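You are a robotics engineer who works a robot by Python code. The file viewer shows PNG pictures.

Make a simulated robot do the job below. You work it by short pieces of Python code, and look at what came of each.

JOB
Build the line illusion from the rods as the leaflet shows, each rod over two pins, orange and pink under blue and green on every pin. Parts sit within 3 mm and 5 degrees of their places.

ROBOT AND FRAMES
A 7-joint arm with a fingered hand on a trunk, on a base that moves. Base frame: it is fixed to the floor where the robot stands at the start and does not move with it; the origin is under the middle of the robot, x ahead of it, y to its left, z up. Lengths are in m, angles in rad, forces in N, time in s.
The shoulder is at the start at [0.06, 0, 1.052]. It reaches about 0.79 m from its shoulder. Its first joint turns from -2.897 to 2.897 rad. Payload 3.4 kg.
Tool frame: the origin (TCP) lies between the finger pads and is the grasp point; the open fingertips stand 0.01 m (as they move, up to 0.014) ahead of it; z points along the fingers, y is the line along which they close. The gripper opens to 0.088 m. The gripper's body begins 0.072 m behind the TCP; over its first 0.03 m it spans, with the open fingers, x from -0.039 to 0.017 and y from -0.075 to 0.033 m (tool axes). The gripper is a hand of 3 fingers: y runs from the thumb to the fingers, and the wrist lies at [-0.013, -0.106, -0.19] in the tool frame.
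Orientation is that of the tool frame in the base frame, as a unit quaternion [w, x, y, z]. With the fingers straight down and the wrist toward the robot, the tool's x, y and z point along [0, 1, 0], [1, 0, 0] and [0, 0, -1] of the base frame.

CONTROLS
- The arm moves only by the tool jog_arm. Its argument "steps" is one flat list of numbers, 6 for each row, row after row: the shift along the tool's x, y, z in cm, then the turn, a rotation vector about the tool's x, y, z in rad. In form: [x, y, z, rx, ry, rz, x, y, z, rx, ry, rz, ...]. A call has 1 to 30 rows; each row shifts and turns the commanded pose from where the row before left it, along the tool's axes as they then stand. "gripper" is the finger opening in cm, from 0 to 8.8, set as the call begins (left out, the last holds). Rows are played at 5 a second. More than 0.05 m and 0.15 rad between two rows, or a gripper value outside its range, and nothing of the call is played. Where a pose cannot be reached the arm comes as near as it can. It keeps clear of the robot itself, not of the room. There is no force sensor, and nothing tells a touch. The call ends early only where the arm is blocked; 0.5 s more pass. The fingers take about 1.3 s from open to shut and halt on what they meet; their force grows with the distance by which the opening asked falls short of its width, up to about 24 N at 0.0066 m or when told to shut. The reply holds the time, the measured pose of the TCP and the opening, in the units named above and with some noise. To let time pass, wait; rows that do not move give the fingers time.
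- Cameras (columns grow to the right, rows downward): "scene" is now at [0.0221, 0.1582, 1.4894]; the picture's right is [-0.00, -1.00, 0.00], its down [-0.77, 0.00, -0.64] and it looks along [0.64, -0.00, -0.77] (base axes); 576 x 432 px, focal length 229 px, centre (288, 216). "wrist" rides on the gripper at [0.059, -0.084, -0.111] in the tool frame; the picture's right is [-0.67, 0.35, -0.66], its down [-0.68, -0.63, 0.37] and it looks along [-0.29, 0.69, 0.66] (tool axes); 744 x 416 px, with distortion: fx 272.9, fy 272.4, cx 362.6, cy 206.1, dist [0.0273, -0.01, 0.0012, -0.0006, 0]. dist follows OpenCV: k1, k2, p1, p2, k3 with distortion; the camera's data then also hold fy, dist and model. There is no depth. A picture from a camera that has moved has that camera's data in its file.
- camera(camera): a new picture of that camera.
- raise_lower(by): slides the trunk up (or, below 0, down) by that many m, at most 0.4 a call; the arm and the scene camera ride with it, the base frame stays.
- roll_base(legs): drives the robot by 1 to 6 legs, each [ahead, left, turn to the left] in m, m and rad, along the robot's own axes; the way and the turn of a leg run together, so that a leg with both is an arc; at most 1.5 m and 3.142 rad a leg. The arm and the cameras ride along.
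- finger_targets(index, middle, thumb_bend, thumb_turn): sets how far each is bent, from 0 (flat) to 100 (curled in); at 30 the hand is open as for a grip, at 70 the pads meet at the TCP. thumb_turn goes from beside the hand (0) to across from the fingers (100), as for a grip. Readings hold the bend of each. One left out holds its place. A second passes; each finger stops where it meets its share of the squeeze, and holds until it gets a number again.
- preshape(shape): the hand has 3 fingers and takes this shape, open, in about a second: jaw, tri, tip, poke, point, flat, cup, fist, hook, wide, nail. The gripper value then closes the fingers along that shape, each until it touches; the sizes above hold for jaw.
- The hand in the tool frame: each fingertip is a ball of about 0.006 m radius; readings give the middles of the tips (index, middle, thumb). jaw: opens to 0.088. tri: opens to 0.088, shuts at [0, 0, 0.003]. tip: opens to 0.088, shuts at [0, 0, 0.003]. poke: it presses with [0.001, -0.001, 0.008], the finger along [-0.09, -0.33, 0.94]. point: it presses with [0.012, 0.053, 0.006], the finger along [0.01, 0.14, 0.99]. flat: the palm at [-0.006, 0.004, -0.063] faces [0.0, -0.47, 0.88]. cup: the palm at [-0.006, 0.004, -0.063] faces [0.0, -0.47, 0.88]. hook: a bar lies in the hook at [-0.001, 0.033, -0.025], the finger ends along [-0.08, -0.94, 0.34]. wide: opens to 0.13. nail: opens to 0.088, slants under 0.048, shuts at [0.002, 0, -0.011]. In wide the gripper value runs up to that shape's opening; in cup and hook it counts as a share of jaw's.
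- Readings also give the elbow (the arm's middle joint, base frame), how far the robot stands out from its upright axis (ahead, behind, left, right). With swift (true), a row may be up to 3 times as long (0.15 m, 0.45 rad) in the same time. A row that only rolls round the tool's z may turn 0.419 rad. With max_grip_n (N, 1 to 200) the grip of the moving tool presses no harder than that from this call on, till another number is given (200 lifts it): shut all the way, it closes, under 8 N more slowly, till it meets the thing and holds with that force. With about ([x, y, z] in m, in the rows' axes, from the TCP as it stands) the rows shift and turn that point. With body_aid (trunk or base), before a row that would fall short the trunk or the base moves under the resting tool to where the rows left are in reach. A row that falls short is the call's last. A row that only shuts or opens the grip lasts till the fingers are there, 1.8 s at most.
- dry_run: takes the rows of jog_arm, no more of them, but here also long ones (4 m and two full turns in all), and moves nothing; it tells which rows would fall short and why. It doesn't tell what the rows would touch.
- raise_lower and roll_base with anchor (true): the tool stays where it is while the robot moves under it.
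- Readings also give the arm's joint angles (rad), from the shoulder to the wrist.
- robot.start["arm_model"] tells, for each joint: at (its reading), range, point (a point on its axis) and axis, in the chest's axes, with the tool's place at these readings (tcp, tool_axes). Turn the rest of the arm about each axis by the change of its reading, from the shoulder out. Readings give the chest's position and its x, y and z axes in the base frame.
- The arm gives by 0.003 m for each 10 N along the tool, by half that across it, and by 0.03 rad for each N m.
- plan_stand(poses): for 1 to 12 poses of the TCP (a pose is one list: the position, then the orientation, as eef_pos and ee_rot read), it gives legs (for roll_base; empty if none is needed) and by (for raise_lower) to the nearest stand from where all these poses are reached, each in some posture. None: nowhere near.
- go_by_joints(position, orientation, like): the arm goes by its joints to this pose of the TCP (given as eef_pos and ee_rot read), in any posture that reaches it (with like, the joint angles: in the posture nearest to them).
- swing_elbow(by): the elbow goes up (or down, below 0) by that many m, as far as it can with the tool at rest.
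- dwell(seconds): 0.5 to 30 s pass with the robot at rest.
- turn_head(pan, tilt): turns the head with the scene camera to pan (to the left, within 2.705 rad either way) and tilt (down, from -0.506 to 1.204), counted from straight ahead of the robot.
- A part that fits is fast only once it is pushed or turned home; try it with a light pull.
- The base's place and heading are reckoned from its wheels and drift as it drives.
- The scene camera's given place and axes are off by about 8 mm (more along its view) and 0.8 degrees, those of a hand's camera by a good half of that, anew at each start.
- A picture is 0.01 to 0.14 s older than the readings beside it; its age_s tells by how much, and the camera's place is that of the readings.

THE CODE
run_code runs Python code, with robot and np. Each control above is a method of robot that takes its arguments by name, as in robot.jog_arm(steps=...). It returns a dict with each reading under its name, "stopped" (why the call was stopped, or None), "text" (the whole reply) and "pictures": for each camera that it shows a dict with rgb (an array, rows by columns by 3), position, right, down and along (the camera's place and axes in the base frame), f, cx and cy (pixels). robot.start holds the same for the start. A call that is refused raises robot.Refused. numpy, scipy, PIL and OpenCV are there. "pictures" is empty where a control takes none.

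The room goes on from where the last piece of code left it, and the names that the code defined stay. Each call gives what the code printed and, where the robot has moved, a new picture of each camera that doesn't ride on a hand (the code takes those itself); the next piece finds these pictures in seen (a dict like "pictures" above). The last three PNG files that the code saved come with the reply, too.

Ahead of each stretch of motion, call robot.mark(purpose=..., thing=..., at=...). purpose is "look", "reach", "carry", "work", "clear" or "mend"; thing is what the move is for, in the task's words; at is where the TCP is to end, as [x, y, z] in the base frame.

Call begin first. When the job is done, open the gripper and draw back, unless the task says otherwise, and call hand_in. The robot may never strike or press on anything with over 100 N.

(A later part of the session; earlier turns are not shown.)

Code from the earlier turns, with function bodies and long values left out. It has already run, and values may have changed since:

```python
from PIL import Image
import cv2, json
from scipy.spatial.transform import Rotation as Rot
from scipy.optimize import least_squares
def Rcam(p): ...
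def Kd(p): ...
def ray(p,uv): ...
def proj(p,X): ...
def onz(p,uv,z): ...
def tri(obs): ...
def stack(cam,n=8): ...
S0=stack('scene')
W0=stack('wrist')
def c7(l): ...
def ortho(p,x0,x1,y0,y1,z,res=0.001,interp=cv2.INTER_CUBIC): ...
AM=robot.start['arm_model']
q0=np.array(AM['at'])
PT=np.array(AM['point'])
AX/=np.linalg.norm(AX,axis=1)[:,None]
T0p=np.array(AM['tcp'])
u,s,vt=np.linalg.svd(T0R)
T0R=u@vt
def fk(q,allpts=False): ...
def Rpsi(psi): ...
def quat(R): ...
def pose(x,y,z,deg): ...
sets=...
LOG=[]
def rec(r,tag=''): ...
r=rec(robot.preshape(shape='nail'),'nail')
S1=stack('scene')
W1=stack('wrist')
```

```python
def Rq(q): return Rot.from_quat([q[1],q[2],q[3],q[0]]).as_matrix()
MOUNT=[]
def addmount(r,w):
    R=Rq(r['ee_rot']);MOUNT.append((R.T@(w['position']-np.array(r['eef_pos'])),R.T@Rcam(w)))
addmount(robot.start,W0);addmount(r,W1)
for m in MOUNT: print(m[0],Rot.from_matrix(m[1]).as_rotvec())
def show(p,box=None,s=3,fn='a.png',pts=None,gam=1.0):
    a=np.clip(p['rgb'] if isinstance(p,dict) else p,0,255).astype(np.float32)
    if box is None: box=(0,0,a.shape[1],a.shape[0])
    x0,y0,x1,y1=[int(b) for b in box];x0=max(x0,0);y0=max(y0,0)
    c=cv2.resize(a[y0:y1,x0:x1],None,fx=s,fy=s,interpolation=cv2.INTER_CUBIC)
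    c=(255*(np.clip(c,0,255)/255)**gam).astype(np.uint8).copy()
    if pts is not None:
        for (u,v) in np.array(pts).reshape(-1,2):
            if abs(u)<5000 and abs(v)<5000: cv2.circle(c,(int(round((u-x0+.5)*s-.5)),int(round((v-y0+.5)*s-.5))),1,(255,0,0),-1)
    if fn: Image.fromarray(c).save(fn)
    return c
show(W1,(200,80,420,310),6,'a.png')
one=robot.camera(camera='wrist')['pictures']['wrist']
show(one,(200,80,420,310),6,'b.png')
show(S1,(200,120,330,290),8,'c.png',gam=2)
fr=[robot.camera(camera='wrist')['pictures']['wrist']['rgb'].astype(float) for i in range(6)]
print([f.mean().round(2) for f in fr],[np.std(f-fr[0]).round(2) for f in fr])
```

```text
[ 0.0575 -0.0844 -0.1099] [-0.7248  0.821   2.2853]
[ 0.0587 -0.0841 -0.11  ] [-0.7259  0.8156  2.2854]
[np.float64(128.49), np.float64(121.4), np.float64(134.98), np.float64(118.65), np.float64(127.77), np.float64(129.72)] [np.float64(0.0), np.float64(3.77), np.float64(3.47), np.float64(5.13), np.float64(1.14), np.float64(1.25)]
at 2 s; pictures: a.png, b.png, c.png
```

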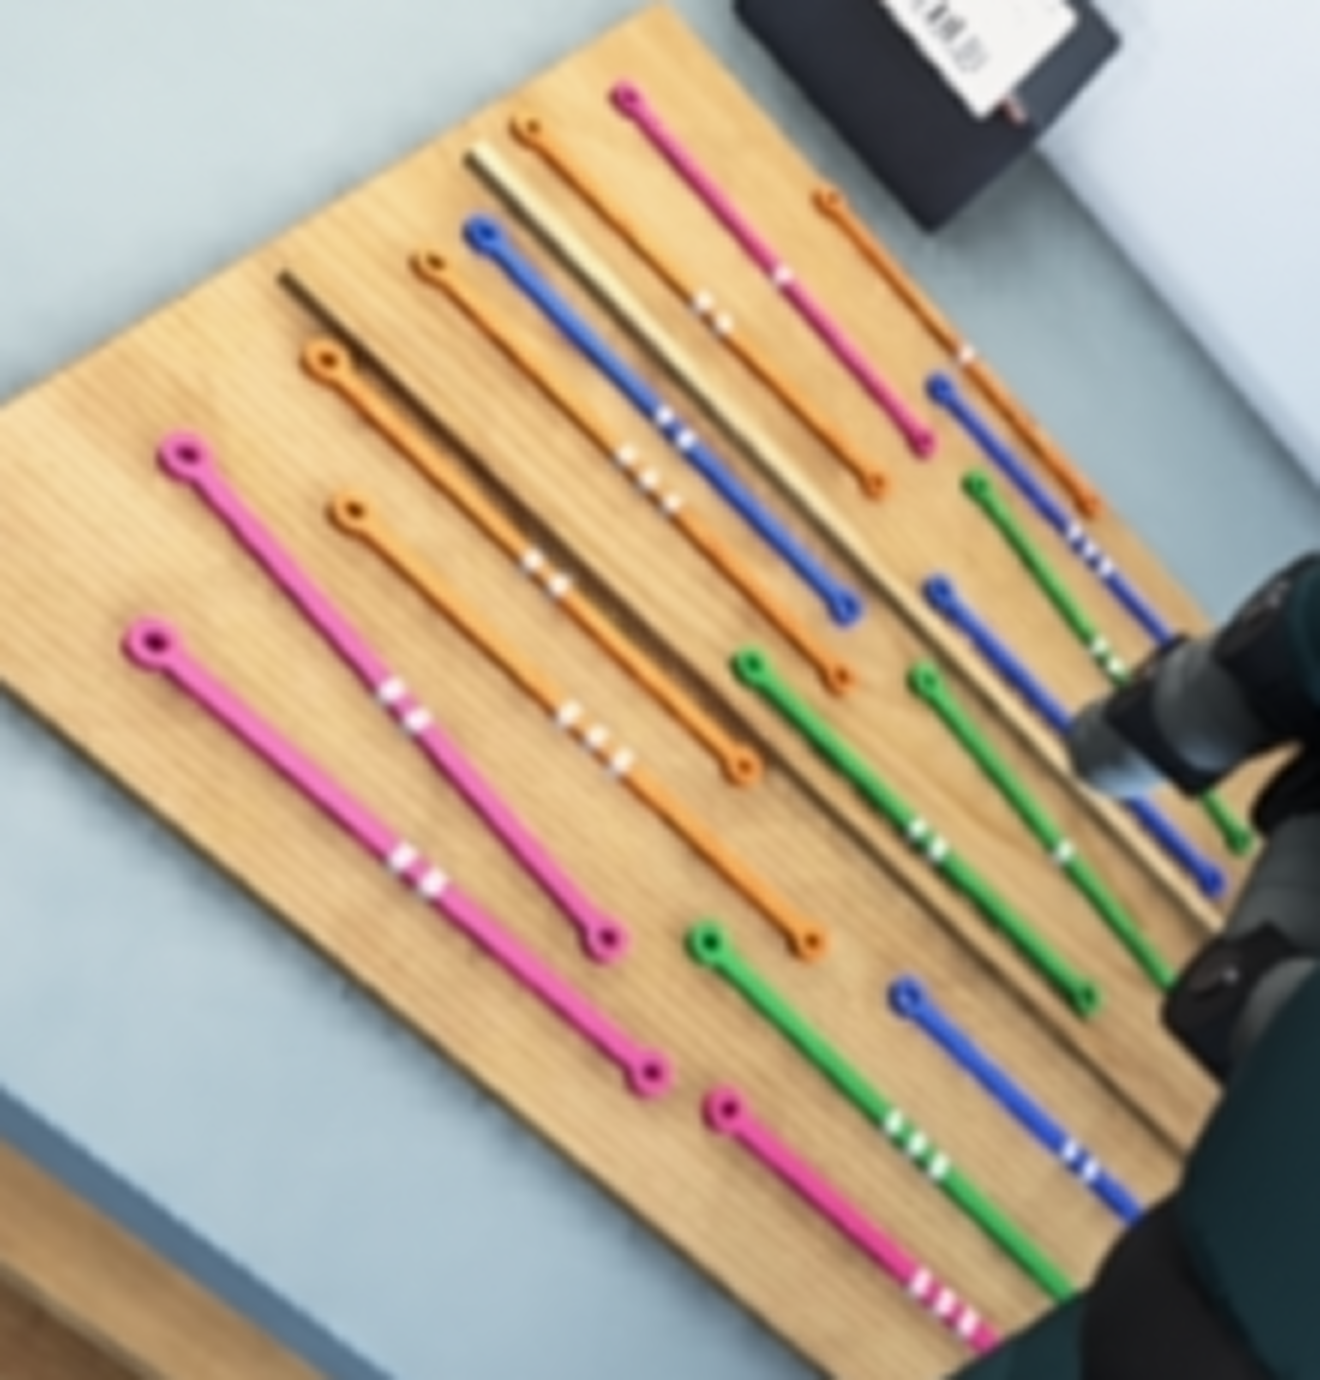

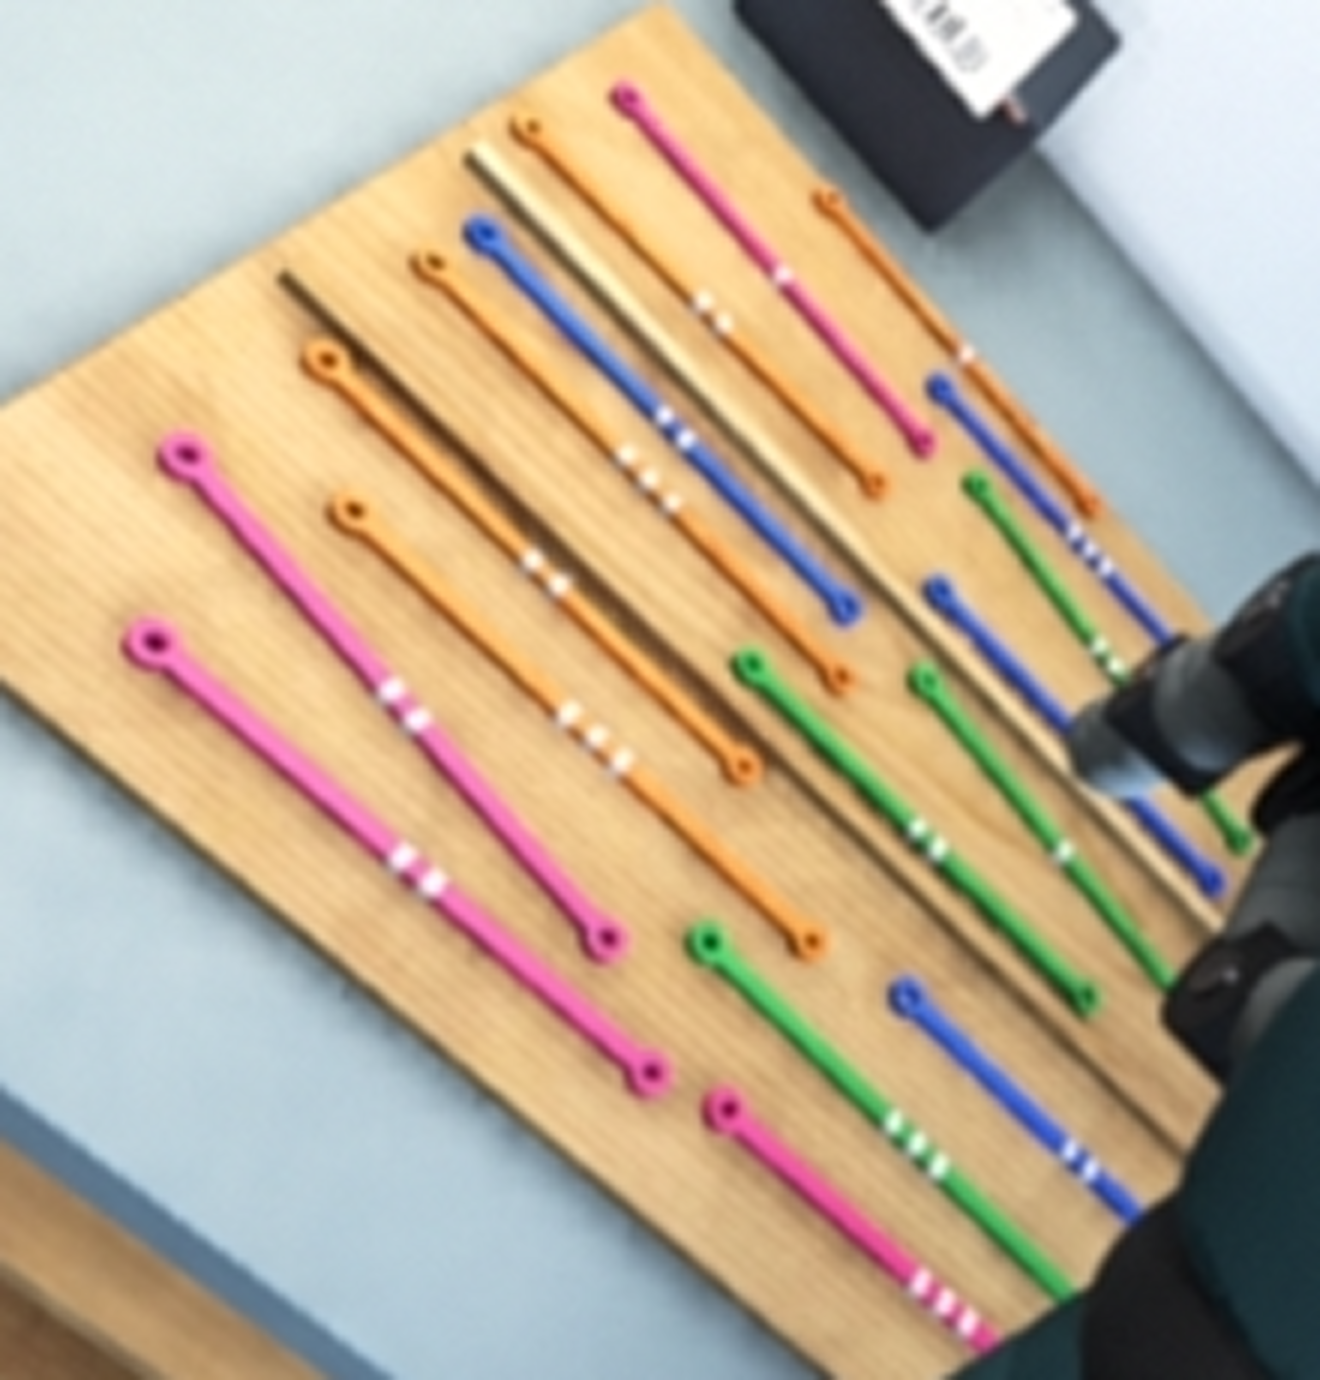

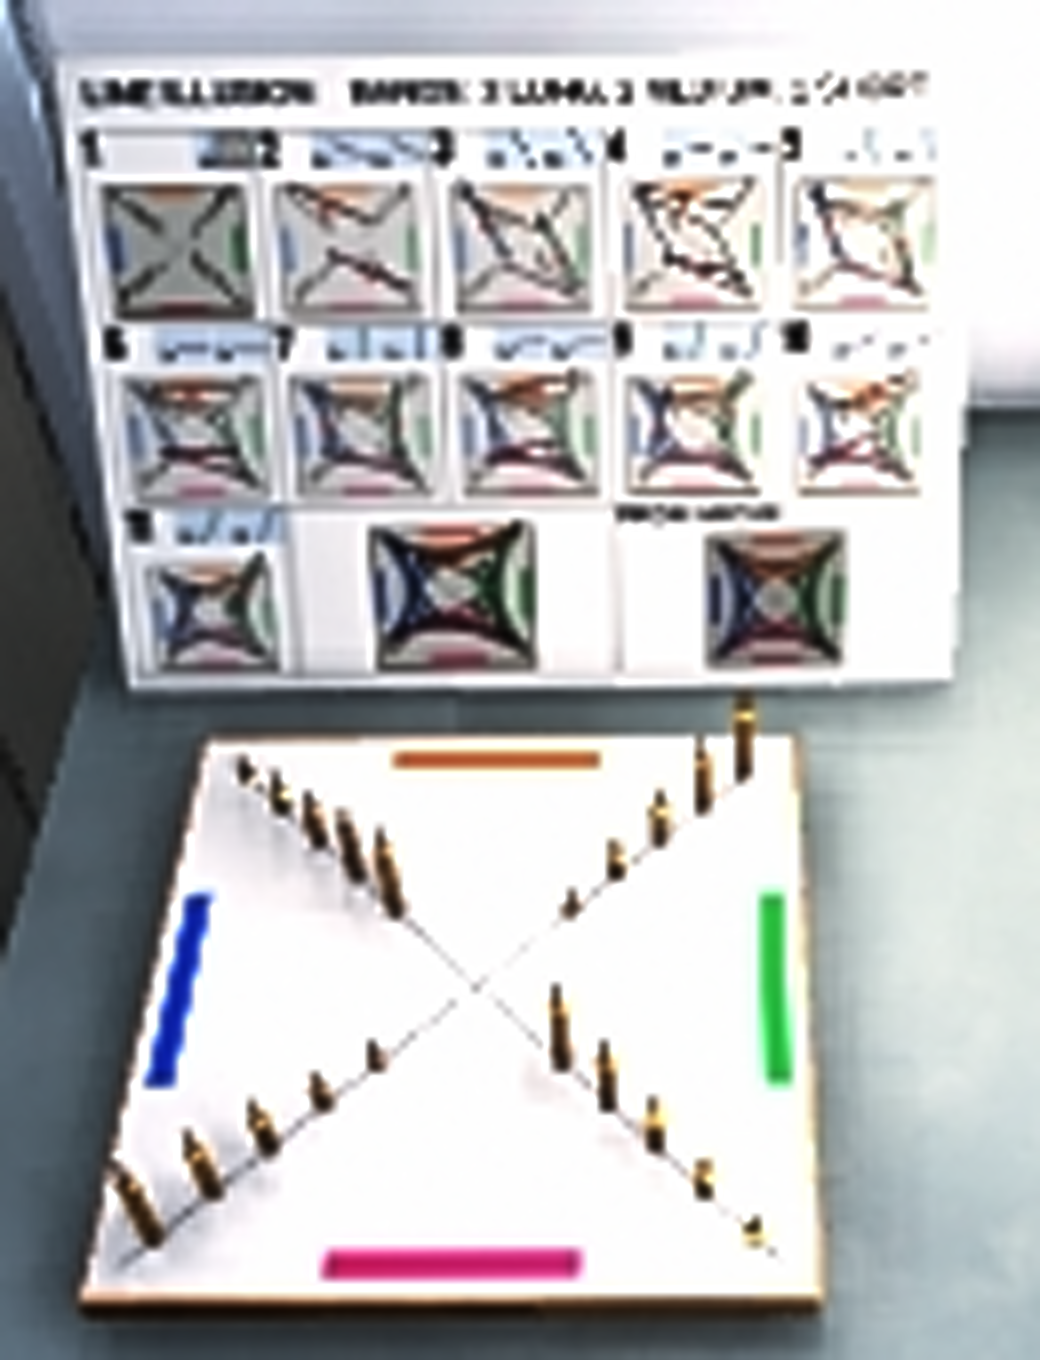

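```python
from scipy.spatial.transform import Slerp
def getmount():
    return np.mean([m[0] for m in MOUNT],0),Rot.from_matrix(np.array([m[1] for m in MOUNT])).mean().as_matrix()
tm,Rm=getmount()
def toolpose(w):
    R=Rcam(w)@Rm.T;return w['position']-R@tm,R
def snap(n=3):
    w=stack('wrist',n);w['rgb']=w['rgb'].astype(np.float32);return w
def yaw(R): return np.degrees(np.arctan2(R[1,1],R[0,1]))
def tilt(R): return np.degrees(Rot.from_matrix(Rpsi(np.radians(yaw(R))).T@R).as_rotvec()[:2])
def rows_from(poses):
    st=[]
    for (p,R),(p2,R2) in zip(poses[:-1],poses[1:]):
        st+=list(R.T@(p2-p)*100)+list(Rot.from_matrix(R.T@R2).as_rotvec())
    return [float(x) for x in st]
def ease(n):
    t=np.linspace(0,1,n+1);a=0.25
    v=np.minimum(1,np.minimum((t[:-1]+t[1:])/2,1-(t[:-1]+t[1:])/2)/a*0.8+0.2)
    return np.r_[0,np.cumsum(v)]/v.sum()
def bez(P,t):
    P=[np.array(x,float) for x in P]
    while len(P)>1: P=[a*(1-t)+b*t for a,b in zip(P[:-1],P[1:])]
    return P[0]
def path(p0,R0,ctrl,R1,vmax=0.04,wmax=0.13,rspan=(0,1)):
    # smooth Bezier path; the turn runs over rspan of the way
    P=[p0]+list(ctrl);ts=np.linspace(0,1,201);C=np.array([bez(P,t) for t in ts])
    L=np.r_[0,np.cumsum(np.linalg.norm(np.diff(C,axis=0),axis=1))];s=L/max(L[-1],1e-9) if L[-1]>1e-6 else ts
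    rv=Rot.from_matrix(R0.T@R1).as_rotvec()
    f=np.clip((s-rspan[0])/(rspan[1]-rspan[0]),0,1)
    cost=np.r_[0,np.cumsum(np.maximum(np.diff(L)/vmax,np.diff(f)*np.linalg.norm(rv)/wmax)+1e-9)]
    n=max(1,int(np.ceil(cost[-1])))
    while np.diff(ease(n)).max()*cost[-1]>1.0: n+=1
    c=ease(n)*cost[-1]
    return [(np.array([np.interp(x,cost,C[:,k]) for k in range(3)]),R0@Rot.from_rotvec(rv*np.interp(x,cost,f)).as_matrix()) for x in c]
def play(poses,tag='',dry=True,**kw):
    global r,W
    st=rows_from(poses)
    if dry:
        d=robot.dry_run(steps=st)
        if 'short' in d['text'] and 'no row' not in d['text'].lower(): print('DRY',d['text'])
    r=rec(robot.jog_arm(steps=st,**kw),tag)
    W=snap();addmount(r,W);VIEWS.append((tag,W))
    p,R=toolpose(W)
    print(tag,len(st)//6,'rows','stopped',r['stopped'],'p',p,'err mm',((p-poses[-1][0])*1000).round(2),'rot err deg',np.degrees(Rot.from_matrix(poses[-1][1].T@R).as_rotvec()).round(2),'gap',r['finger_gap'],'q',r['joint angles'])
    return p,R
VIEWS=[('W0',W0),('W1',W1)]
e=onz(W1,[(200+352/6-.5,80+510/6-.5),(200+811/6-.5,80+941/6-.5)],0.803);print(e,e.mean(0),np.linalg.norm(e[0]-e[1]))
psi=np.arctan2(*(e[0]-e[1])[[1,0]])-np.pi/2;print(np.degrees(psi))
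p,R=toolpose(W1)
tgt=np.r_[e.mean(0)[:2],0.855]
ps=path(p,R,[tgt+[-0.03,0,0.12],tgt],Rpsi(psi))
print(robot.dry_run(steps=rows_from(ps))['text'])
```

```text
[[ 0.5418 -0.1321  0.803 ]
 [ 0.5624 -0.3154  0.803 ]] [ 0.5521 -0.2237  0.803 ] 0.18438684848258977
6.414123440982241
every row is in reach
fingertips at the last pose, as now bent (base frame): [[0.602, -0.219, 0.854], [0.552, -0.233, 0.892], [0.504, -0.23, 0.855]]
at 2 s; pictures: scene
```

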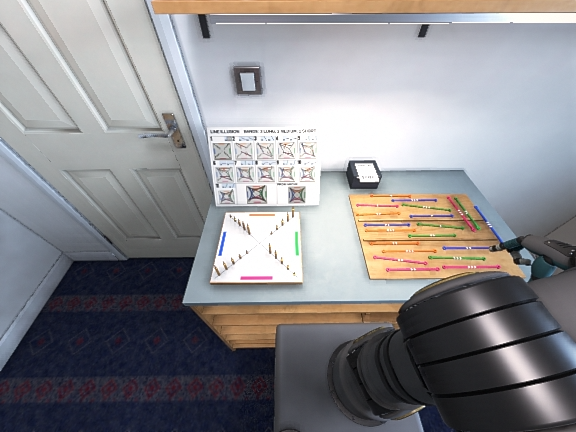

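```python
def play(poses,tag='',dry=True,**kw):
    global r,W
    st=rows_from(poses)
    if dry:
        d=robot.dry_run(steps=st)
        if 'every row is in reach' not in d['text']: raise RuntimeError(d['text'])
    r=rec(robot.jog_arm(steps=st,**kw),tag)
    W=snap();addmount(r,W);VIEWS.append((tag,W))
    p,R=toolpose(W)
    print(tag,len(st)//6,'rows','stopped',r['stopped'],'p',p,'err mm',((p-poses[-1][0])*1000).round(2),'rot err deg',np.degrees(Rot.from_matrix(poses[-1][1].T@R).as_rotvec()).round(2),'gap',r['finger_gap'],'q',r['joint angles'])
    return p,R
robot.mark(purpose='reach',thing='long orange rod',at=[0.552,-0.224,0.797])
p,R=play(ps,'O3b hover',gripper=1.8)
print(r['text'])
show(W,None,2,'a.png')
print(MOUNT[-1][0],Rot.from_matrix(MOUNT[-1][1]).as_rotvec())
```

```text
O3b hover 11 rows stopped None p [ 0.5553 -0.2257  0.8545] err mm [ 3.12 -1.95 -0.5 ] rot err deg [0.26 0.08 0.03] gap 0.019 q [0.942, 0.527, 0.15, 1.922, 1.038, 0.447, -1.726]
clock: 5.0
eef_pos: [0.5529, -0.2255, 0.8545]
ee_rot: [-0.003, 0.667, 0.745, 0.0]
finger_gap: 0.019
shape: nail
bend: [71.0, 93.0, 50.0, 100.0]
fingertips: [[0.0021, 0.0152, -0.01], [-0.0082, -0.0031, -0.0402], [0.0019, -0.0161, -0.0117]]
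joint angles: [0.942, 0.527, 0.15, 1.922, 1.038, 0.447, -1.726]
elbow: [0.2675, -0.1179, 1.2582]
joints allow a turn about the tool's z of: [6.283, -2.443]
trunk travel left (down, up): [-0.525, 0.065]
robot x, y, heading: [0.096, -0.0124, 0.119]
stands out: [0.481, 0.271, 0.269, 0.326]
chest position: [0.0956, -0.0096, 1.0512]
chest axes: [[0.9934, 0.1147, 0.0004], [-0.1147, 0.9934, 0.0], [-0.0004, -0.0001, 1.0]]
head pan, tilt: [-0.002, 0.878]
[ 0.0579 -0.0819 -0.1098] [-0.7278  0.8163  2.283 ]
at 5 s; pictures: scene, a.png
```

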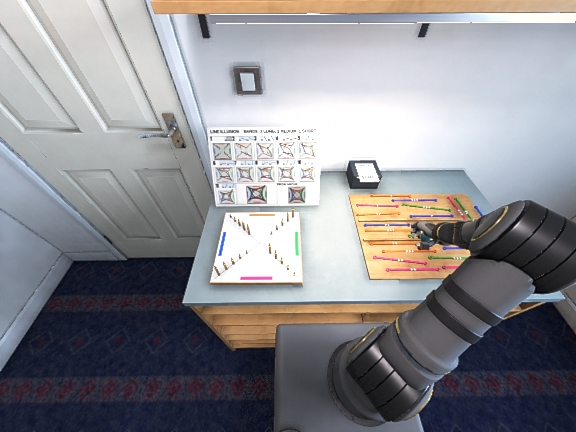

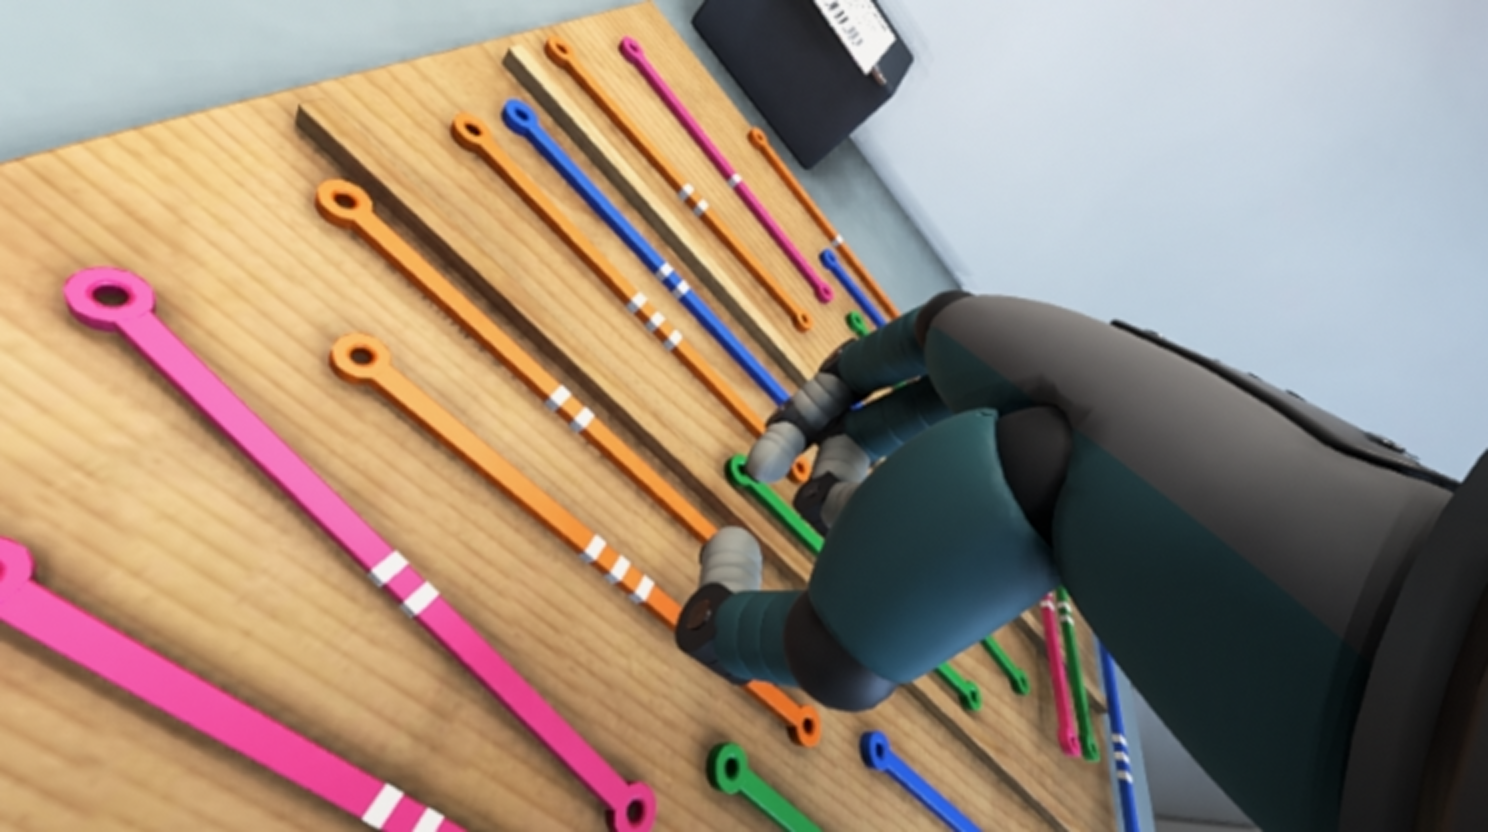

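```python
W2=W
show(W2,(20,70,230,200),7,'a.png')
show(W2,(280,190,460,400),6,'b.png')
o=ortho(W2,0.48,0.68,-0.34,-0.08,0.803,res=0.0002)
Image.fromarray(o).save('c.png')
for a,b in [((352,510),(362,354)),((811,941),(808,724)),((185,454),(111,294)),((327,358),(346,200)),((484,232),(520,114)),((710,941),(731,768)),((626,96),(631,46))]:
    X,er=tri([(W1,(200+a[0]/6-.5,80+a[1]/6-.5)),(W2,(b[0]/2-.5,b[1]/2-.5))]);print(X,np.round(er,2).tolist())
for f in r['fingertips']:
    print(proj(W2,p+R@np.array(f))*2+.5)
```

```text
[ 0.5434 -0.132   0.8007] [[0.04, 0.16], [-0.15, -0.49]]
[ 0.5513 -0.3113  0.8199] [[0.98, -0.53], [-2.51, 1.63]]
[ 0.51   -0.0995  0.8086] [[0.0, 0.02], [-0.01, -0.08]]
[ 0.5707 -0.0928  0.8047] [[0.16, -0.36], [-0.45, 1.05]]
[ 0.6475 -0.0835  0.8127] [[1.03, -0.25], [-2.56, 0.54]]
[ 0.5231 -0.2879  0.8206] [[1.05, -0.33], [-2.98, 1.33]]
[ 0.7397 -0.0663  0.8194] [[1.08, 0.3], [-2.31, -0.79]]
[[749.8895 456.8761]]
[[847.5308 501.5996]]
[[713.2285 546.8292]]
at 5 s; pictures: a.png, b.png, c.png
```

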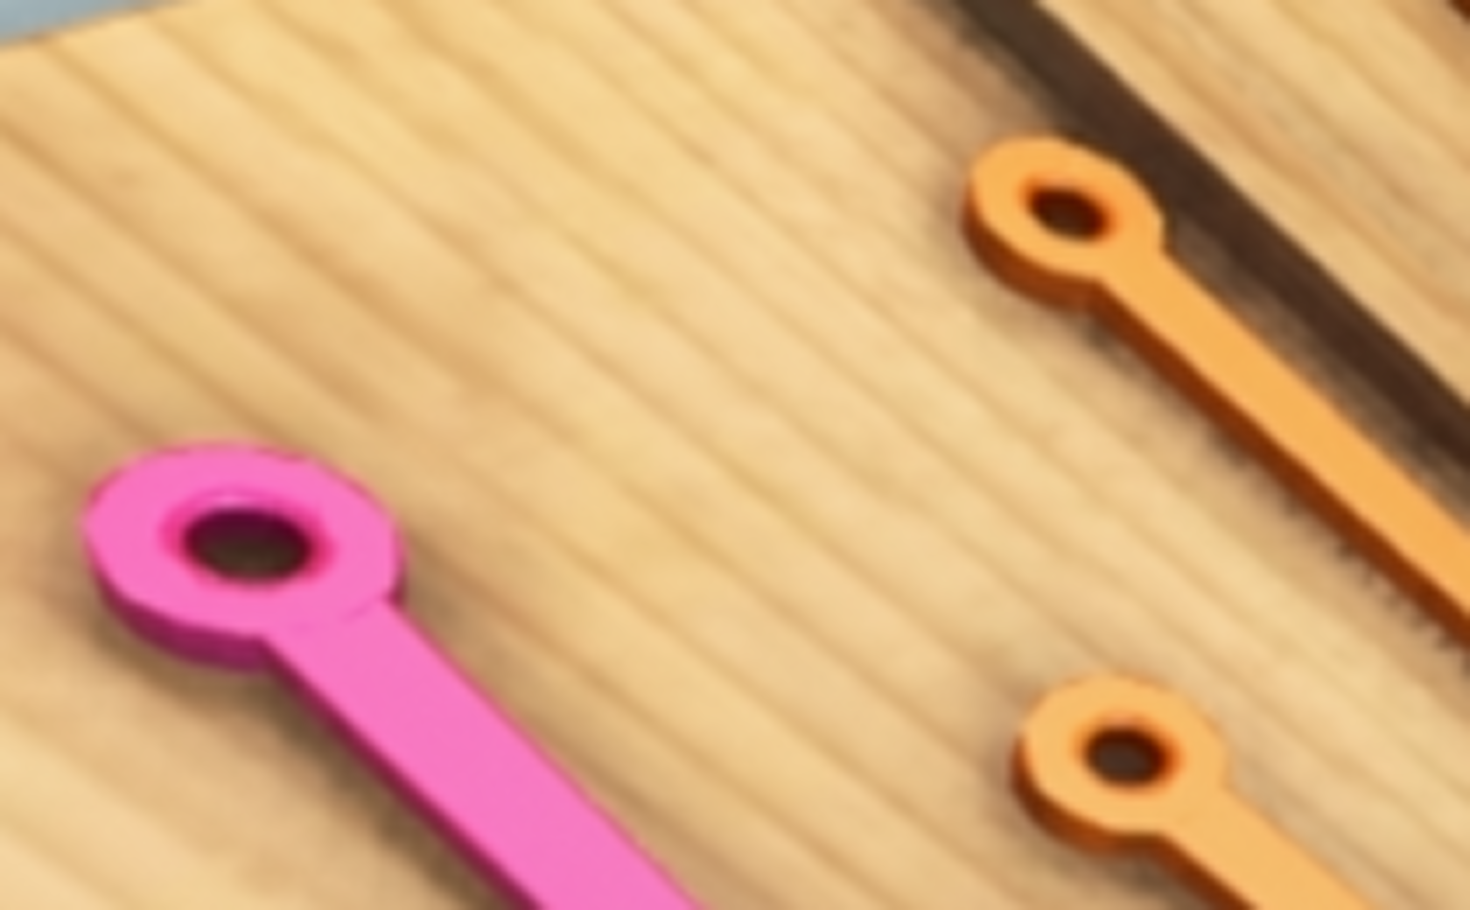

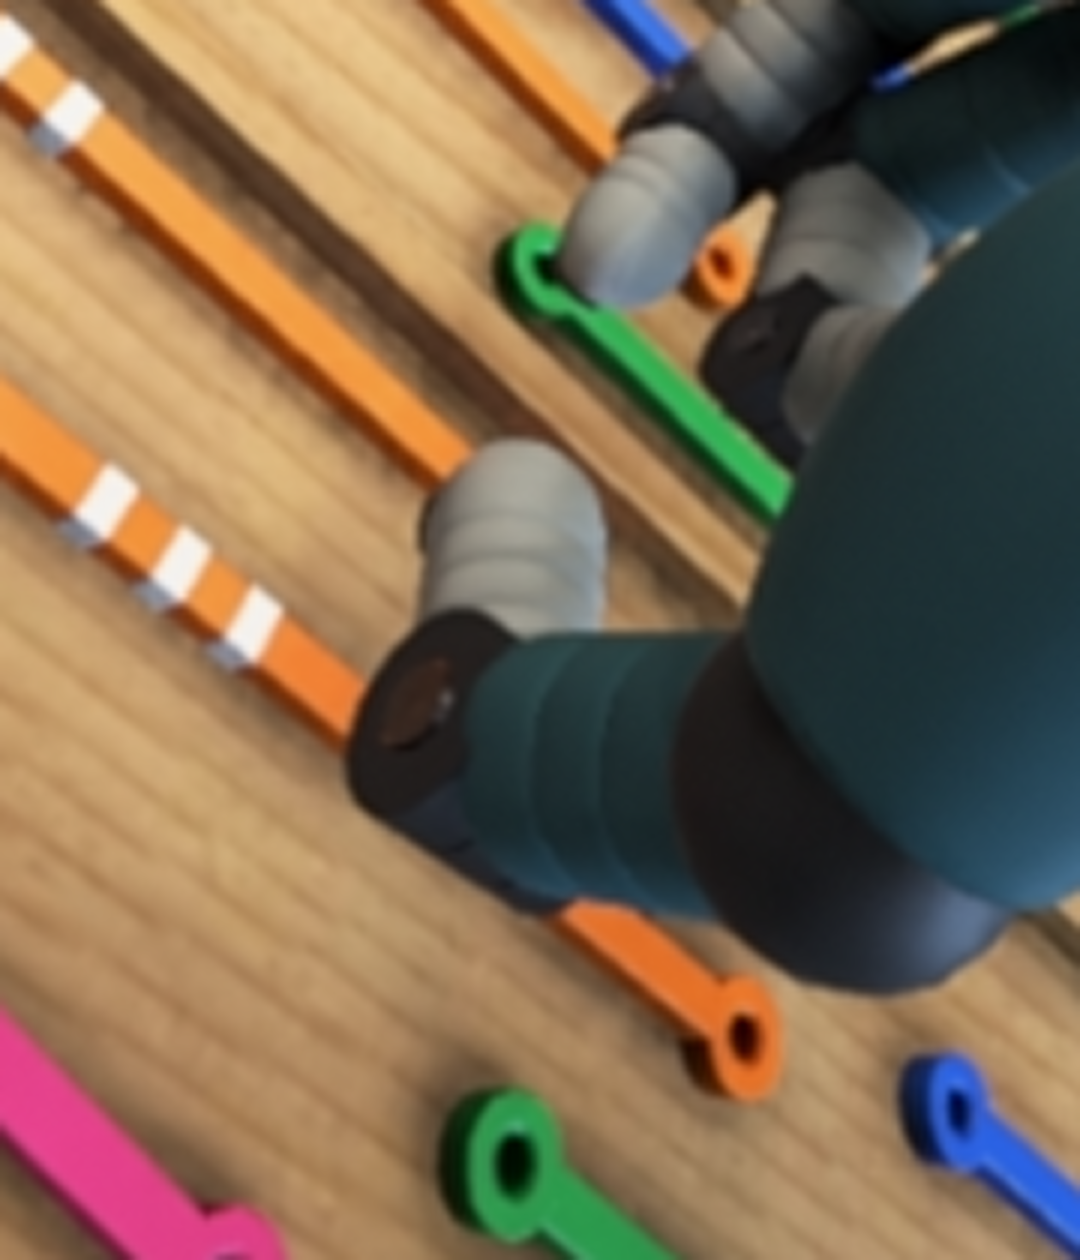

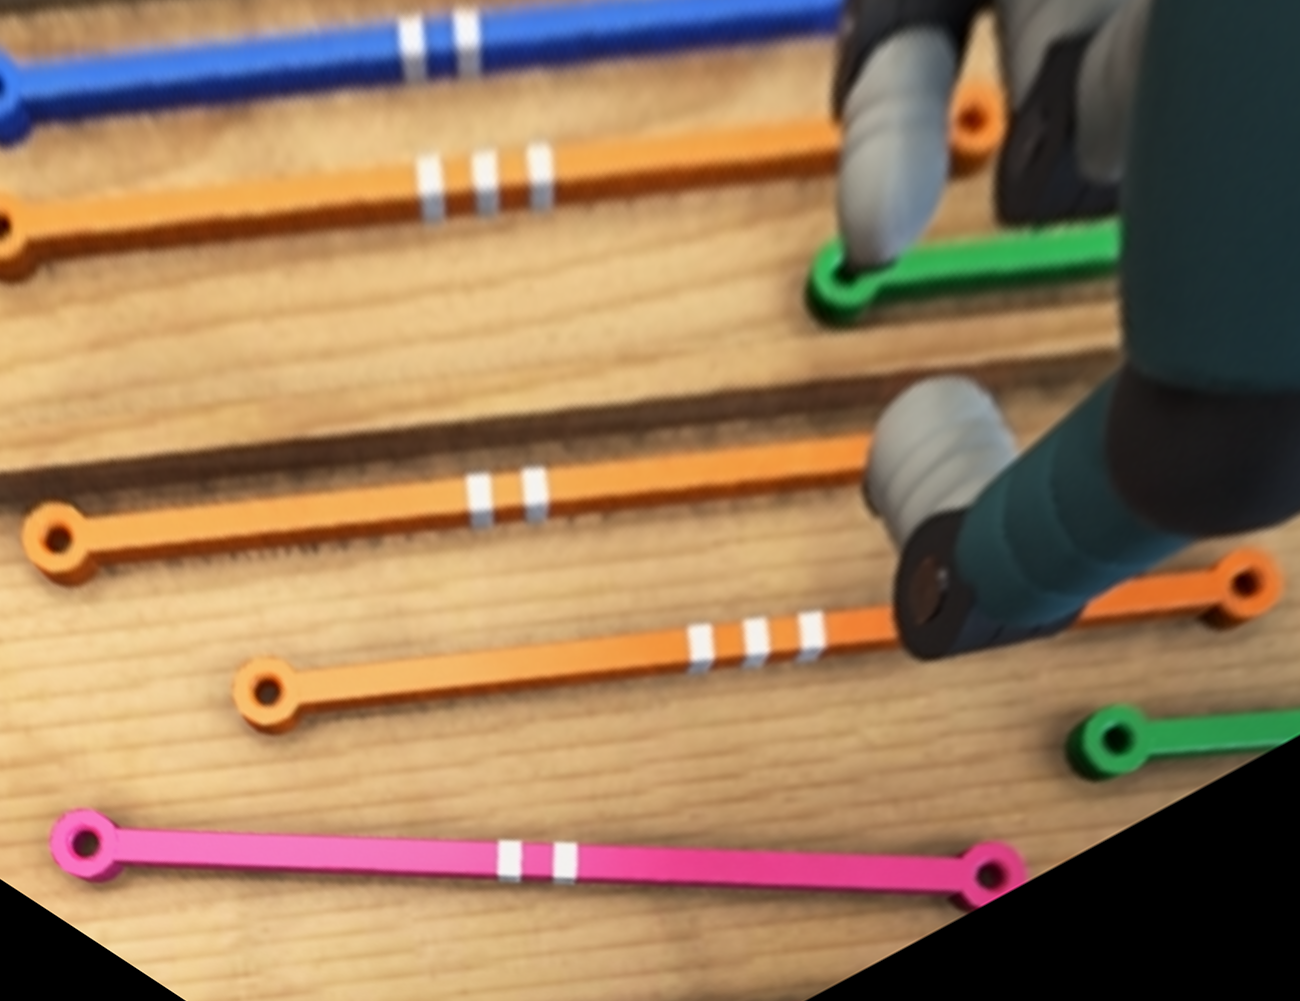

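```python
import scipy.ndimage as ndi
def hole(p,uv,rad):
    # centroid of the dark hole near uv; rad = about the ring's radius in px
    a=p['rgb'].astype(np.float32).max(2);uv=np.array(uv,float)
    for it in range(4):
        s=8;n=int(rad*s)
        g=np.arange(-n,n+1)/s;U,V=np.meshgrid(uv[0]+g,uv[1]+g)
        c=cv2.remap(a,U.astype(np.float32),V.astype(np.float32),cv2.INTER_CUBIC)
        d=np.hypot(U-uv[0],V-uv[1])
        m=np.where(d<rad*0.45,c,999);i=np.unravel_index(m.argmin(),m.shape);lo=c[i]
        hi=np.percentile(c[d<rad*0.8],80)
        for fr in(0.5,0.4,0.3,0.2):
            th=lo+(hi-lo)*fr;lab,_=ndi.label(c<th);mk=lab==lab[i]
            if not (mk&(d>rad*0.95)).any(): break
        else: return None
        w=np.minimum(th-c,(th-lo)*0.5)*mk;uv=np.array([(U*w).sum(),(V*w).sum()])/w.sum()
    return uv
def w1(a,b): return (200+a/6-.5,80+b/6-.5)
def h2(a,b): return (a/2-.5,b/2-.5)
init={ # name: W1 px, W2 px, W0 px
'O3b+':(w1(352,510),h2(362,354),h2(557,238)),'O3b-':(w1(811,941),h2(808,724),h2(695,360)),
'P2a+':(w1(185,454),h2(111,294),h2(512,220)),'P2a-':(w1(607,938),h2(635,808),h2(642,356)),
'O2b+':(w1(327,358),h2(346,200),h2(545,194)),'B2a+':(w1(484,232),h2(520,114),None),
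'G3b+':(w1(710,941),h2(731,768),h2(669,358)),'P1+':(w1(626,96),h2(631,46),None),
'O3a+':(w1(432,262),h2(471,128),None),'O3a-':(w1(840,677),h2(800,467),None),
'O2a+':(w1(530,127),h2(560,48),None),'O2a-':(w1(876,483),h2(804,320),None),'P1-':(w1(923,438),h2(825,292),None),
'B2b+':(w1(907,997),h2(879,749),None),'G2a-':(w1(1085,995),h2(974,694),None),'O1+':(w1(828,197),h2(758,135),None),
'P2b+':(w1(152,641),None,h2(514,272)),'P2b-':(w1(651,1072),None,h2(658,392)),'P3a+':(w1(727,1108),None,h2(679,403))}
OBS=[] # view index, name, uv
for n,(a,b,c) in init.items():
    for vi,uv in((1,a),(2,b),(0,c)):
        if uv is None: continue
        v=VIEWS[vi][1];X=onz(v,[uv],0.818)[0];dist=np.linalg.norm(X-v['position'])
        h=hole(v,uv,max(2.5,0.0062*273/dist))
        if h is None or np.linalg.norm(h-uv)>1.5: print('miss',n,vi,h,uv);continue
        OBS.append((vi,n,h))
print(len(OBS))
def cam_corr(w,x,d=None):
    R=Rcam(w);Rt=R@Rm.T
    R2=R@Rot.from_rotvec(x[3:6]).as_matrix();pos=w['position']+Rt@x[:3]
    if d is not None:
        pos=pos+d[:3];R2=Rot.from_rotvec(d[3:6]).as_matrix()@R2
    q=dict(w);q.update(position=pos,right=R2[:,0],down=R2[:,1],along=R2[:,2]);return q
show(W2,(335,195,405,305),12,'a.png')
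show(W0,(360,165,440,235),12,'b.png')
show(W1,(285,300,375,395),12,'c.png')
```

```text
miss O3b+ 0 [276.6564 119.4772] (278.0, 118.5)
miss O3b- 0 None (347.0, 179.5)
miss P2a- 2 [317.1103 405.2472] (317.0, 403.5)
miss P1+ 1 None (303.8333333333333, 95.5)
miss P1+ 2 [316.2572  23.5249] (315.0, 22.5)
miss O2a- 1 None (345.5, 160.0)
miss P1- 1 None (353.33333333333337, 152.5)
miss P1- 2 None (412.0, 145.5)
miss O1+ 1 None (337.5, 112.33333333333334)
miss O1+ 2 [379.5556  68.3285] (378.5, 67.0)
34
at 5 s; pictures: a.png, b.png, c.png
```

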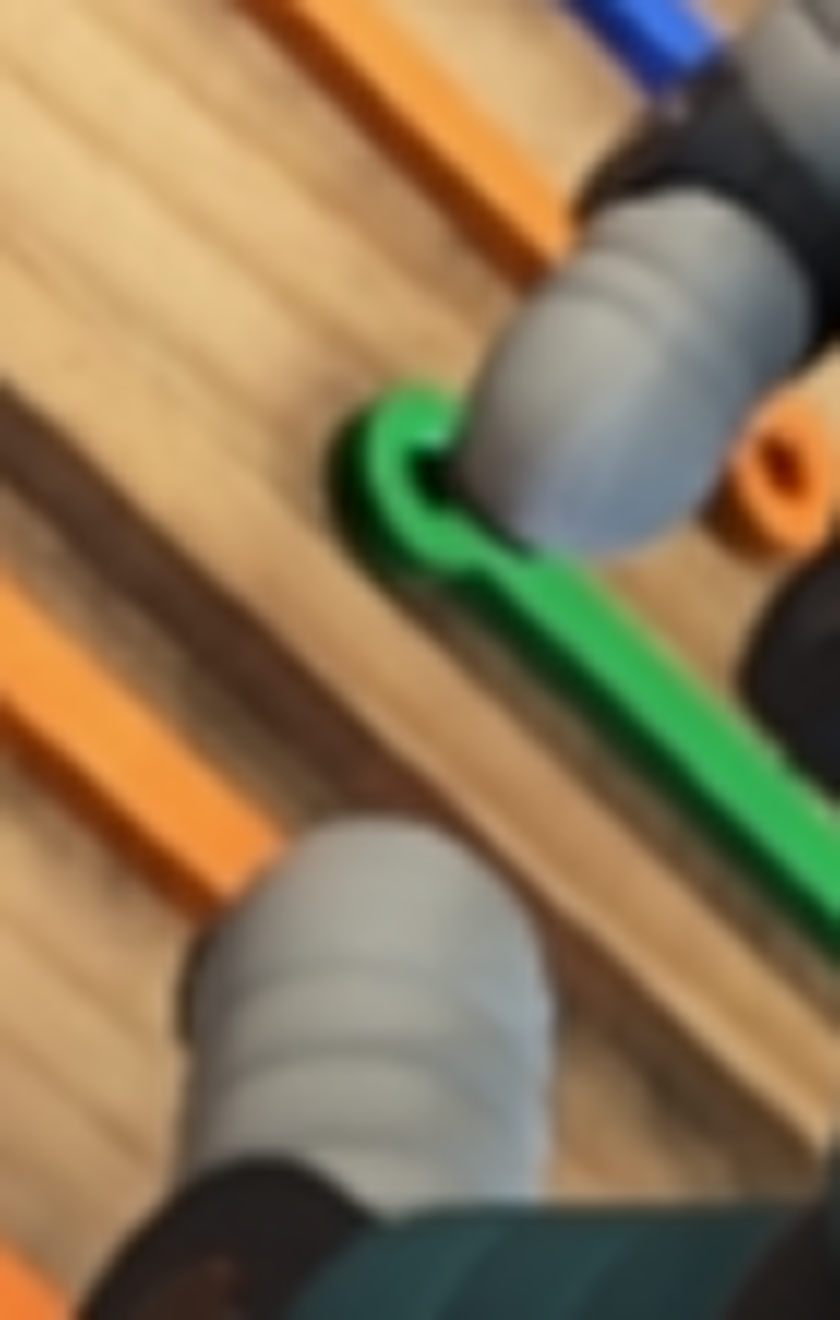

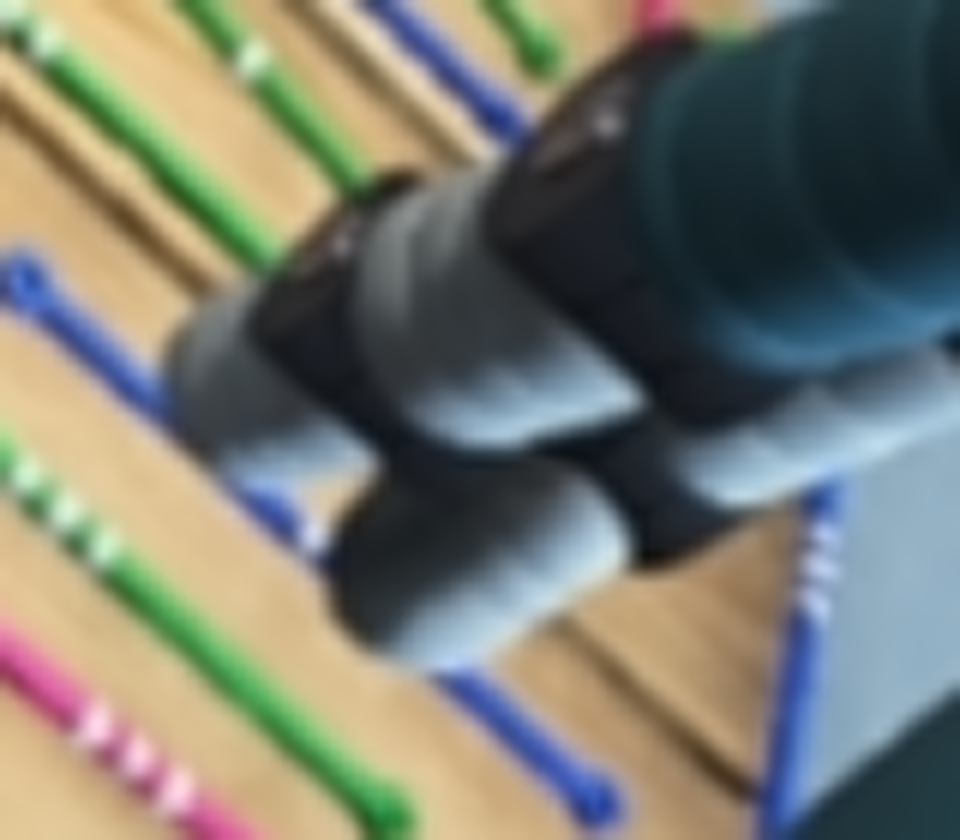

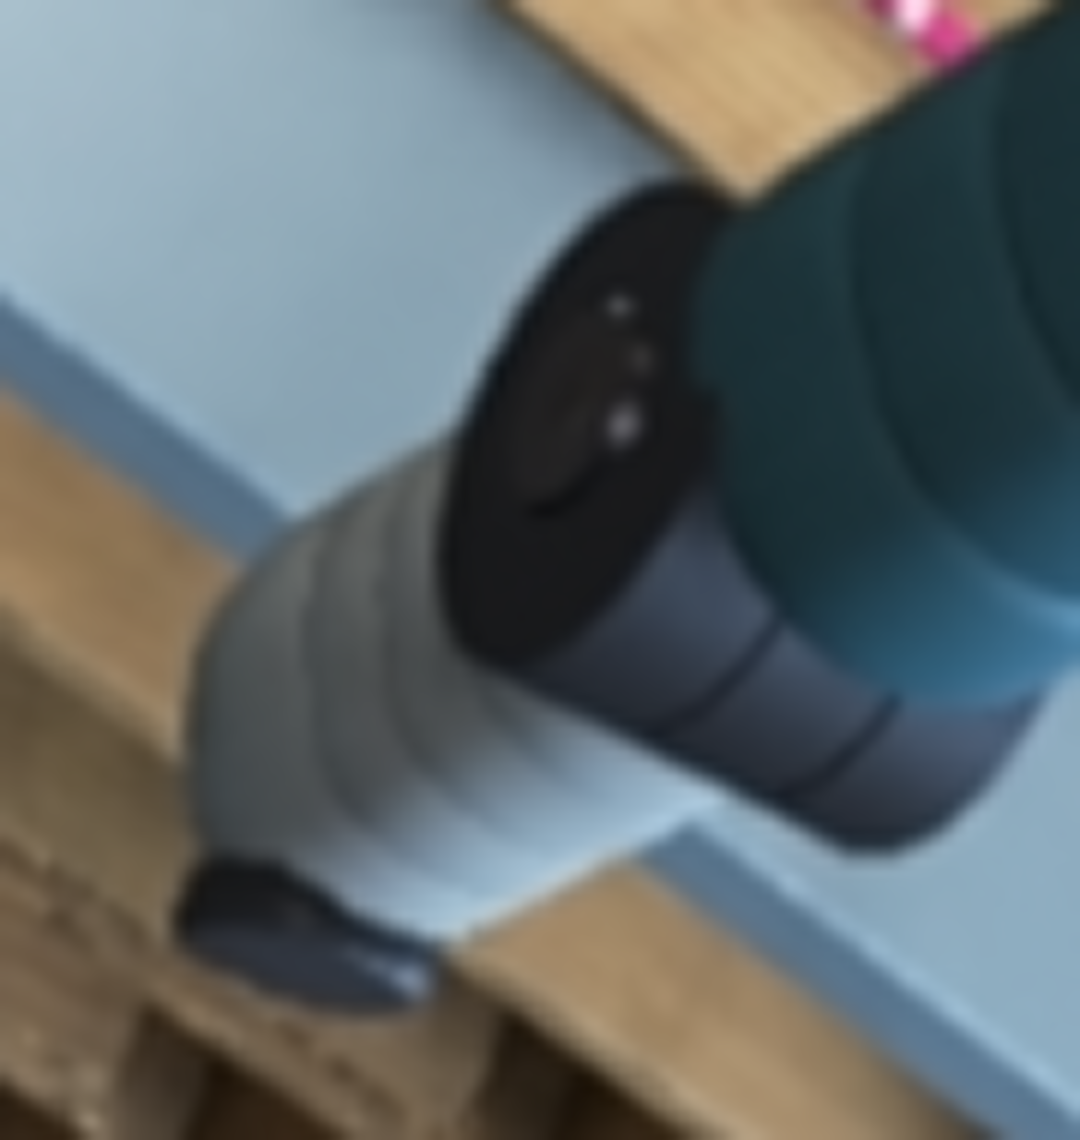

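```python
TIPS=[(r['fingertips'][0],(384.1,229.9)),(r['fingertips'][2],(366.0,276.6)),(robot.start['fingertips'][0],(382.2,197.8)),(robot.start['fingertips'][1],(394.9,212.2)),(robot.start['fingertips'][2],(316.0,363.7))]
tm,Rm=getmount()
def toolcam(x):
    R=Rm@Rot.from_rotvec(x[3:6]).as_matrix()
    q={k:W1[k] for k in('f','fy','cx','cy','dist')};q.update(position=tm+x[:3],right=R[:,0],down=R[:,1],along=R[:,2]);return q
names=sorted({n for _,n,_ in OBS});
X0=np.array([onz(VIEWS[[o for o in OBS if o[1]==n][0][0]][1],[[o for o in OBS if o[1]==n][0][2]],0.818)[0][:2] for n in names])
def res(v,verbose=False):
    x=v[:6];z=v[6];D=v[7:25].reshape(3,6);P=v[25:].reshape(-1,2)
    cs=[cam_corr(VIEWS[i][1],x,D[i]) for i in range(3)]
    e=np.array([proj(cs[vi],np.r_[P[names.index(n)],z])[0]-uv for vi,n,uv in OBS])
    tc=toolcam(x);et=np.array([proj(tc,f)[0]-uv for f,uv in TIPS])
    sig=np.array([[.003,.003,.0005,.001,.001,.004]]+[[.0007]*3+[.001]*3]*2)
    if verbose: print('rms',e.std(),'tips',et.round(1).tolist())
    return np.r_[e.ravel()/0.25,et.ravel()/1.0,(D/sig).ravel(),x[:3]/.004,x[3:]/.008]
sol=least_squares(res,np.r_[np.zeros(6),0.818,np.zeros(18),X0.ravel()],loss='soft_l1',x_scale=0.001)
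res(sol.x,True);cov=np.linalg.inv(sol.jac.T@sol.jac)
print('x',sol.x[:6],'z',sol.x[6],'sd',np.sqrt(np.diag(cov))[:7]);print(sol.x[7:25].reshape(3,6))
P=dict(zip(names,sol.x[25:].reshape(-1,2)))
for n in('O3b','P2a','P2b','O3a','O2a'):
    if n+'+' in P and n+'-' in P: print(n,np.linalg.norm(P[n+'+']-P[n+'-']),(P[n+'+']+P[n+'-'])/2)
XC=sol.x[:6].copy()
```

```text
rms 0.1022660707932966 tips [[-1.0, 0.9], [-0.6, 3.2], [0.1, -1.3], [0.4, -1.2], [0.8, -0.5]]
x [ 0.0012  0.0043  0.0086 -0.0004  0.0047  0.0044] z 0.8103595777526498 sd [0.0009 0.0007 0.0011 0.0037 0.0029 0.0047 0.0015]
[[-0.0003  0.0014 -0.0002 -0.0001  0.0004  0.0032]
 [ 0.0002 -0.0008  0.0008 -0.0002 -0.0006 -0.0007]
 [-0.0002  0.0006 -0.0001  0.0004  0.0002  0.0002]]
O3b 0.17756310883373472 [ 0.5482 -0.2239]
P2a 0.16361015114467717 [ 0.5082 -0.1845]
P2b 0.1637750582617689 [ 0.4775 -0.2187]
O3a 0.17713547785176875 [ 0.6326 -0.1752]
O2a 0.1636428819184955 [ 0.7107 -0.1435]
at 5 s; pictures: none, as the robot has not moved
```

```python
def truetool(c):
    # tool pose from a corrected camera
    tc=toolcam(XC);R=Rcam(c)@Rcam(tc).T;return c['position']-R@tc['position'],R
c2=cam_corr(W2,XC,sol.x[19:25]);p,R=truetool(c2);print(p,yaw(R),tilt(R))
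a,b=P['O3b+'],P['O3b-'];psi=np.arctan2(*(a-b)[[1,0]])-np.pi/2;R1=Rpsi(psi)
tgt=np.r_[(a+b)/2,0.8025]-R1@np.array([0.002,-0.0005,0]);print(tgt,np.degrees(psi))
ps=path(p,R,[tgt+[0,0,0.035],tgt+[0,0,0.02],tgt],R1,vmax=0.014,rspan=(0,0.5))
p,R=play(ps,'O3b down',gripper=1.6)
print(r['text'])
show(W,None,2,'a.png');show(W,(300,190,440,330),8,'b.png')
```

```text
[ 0.5542 -0.225   0.8543] 6.376659079871224 [0.2604 0.1634]
[ 0.5489 -0.2258  0.8025] 6.037811543661717
O3b down 5 rows stopped None p [ 0.5478 -0.2255  0.8048] err mm [-1.06  0.31  2.29] rot err deg [-0.24  0.17  0.02] gap 0.016 q [1.089, 0.675, 0.302, 1.927, 1.189, 0.326, -1.981]
clock: 6.6
eef_pos: [0.5488, -0.2257, 0.8056]
ee_rot: [0.001, 0.67, 0.743, 0.003]
finger_gap: 0.016
shape: nail
bend: [72.0, 93.0, 50.0, 100.0]
fingertips: [[0.0024, 0.0143, -0.0101], [-0.0071, -0.0029, -0.0391], [0.0019, -0.0159, -0.0111]]
joint angles: [1.089, 0.675, 0.302, 1.927, 1.189, 0.326, -1.981]
elbow: [0.2695, -0.1516, 1.2341]
joints allow a turn about the tool's z of: [0.175, -2.443]
trunk travel left (down, up): [-0.525, 0.065]
robot x, y, heading: [0.096, -0.0124, 0.119]
stands out: [0.475, 0.271, 0.269, 0.33]
chest position: [0.0955, -0.0097, 1.0516]
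chest axes: [[0.9934, 0.1147, 0.0005], [-0.1147, 0.9934, 0.0], [-0.0005, -0.0001, 1.0]]
head pan, tilt: [-0.002, 0.878]
at 7 s; pictures: scene, a.png, b.png
```

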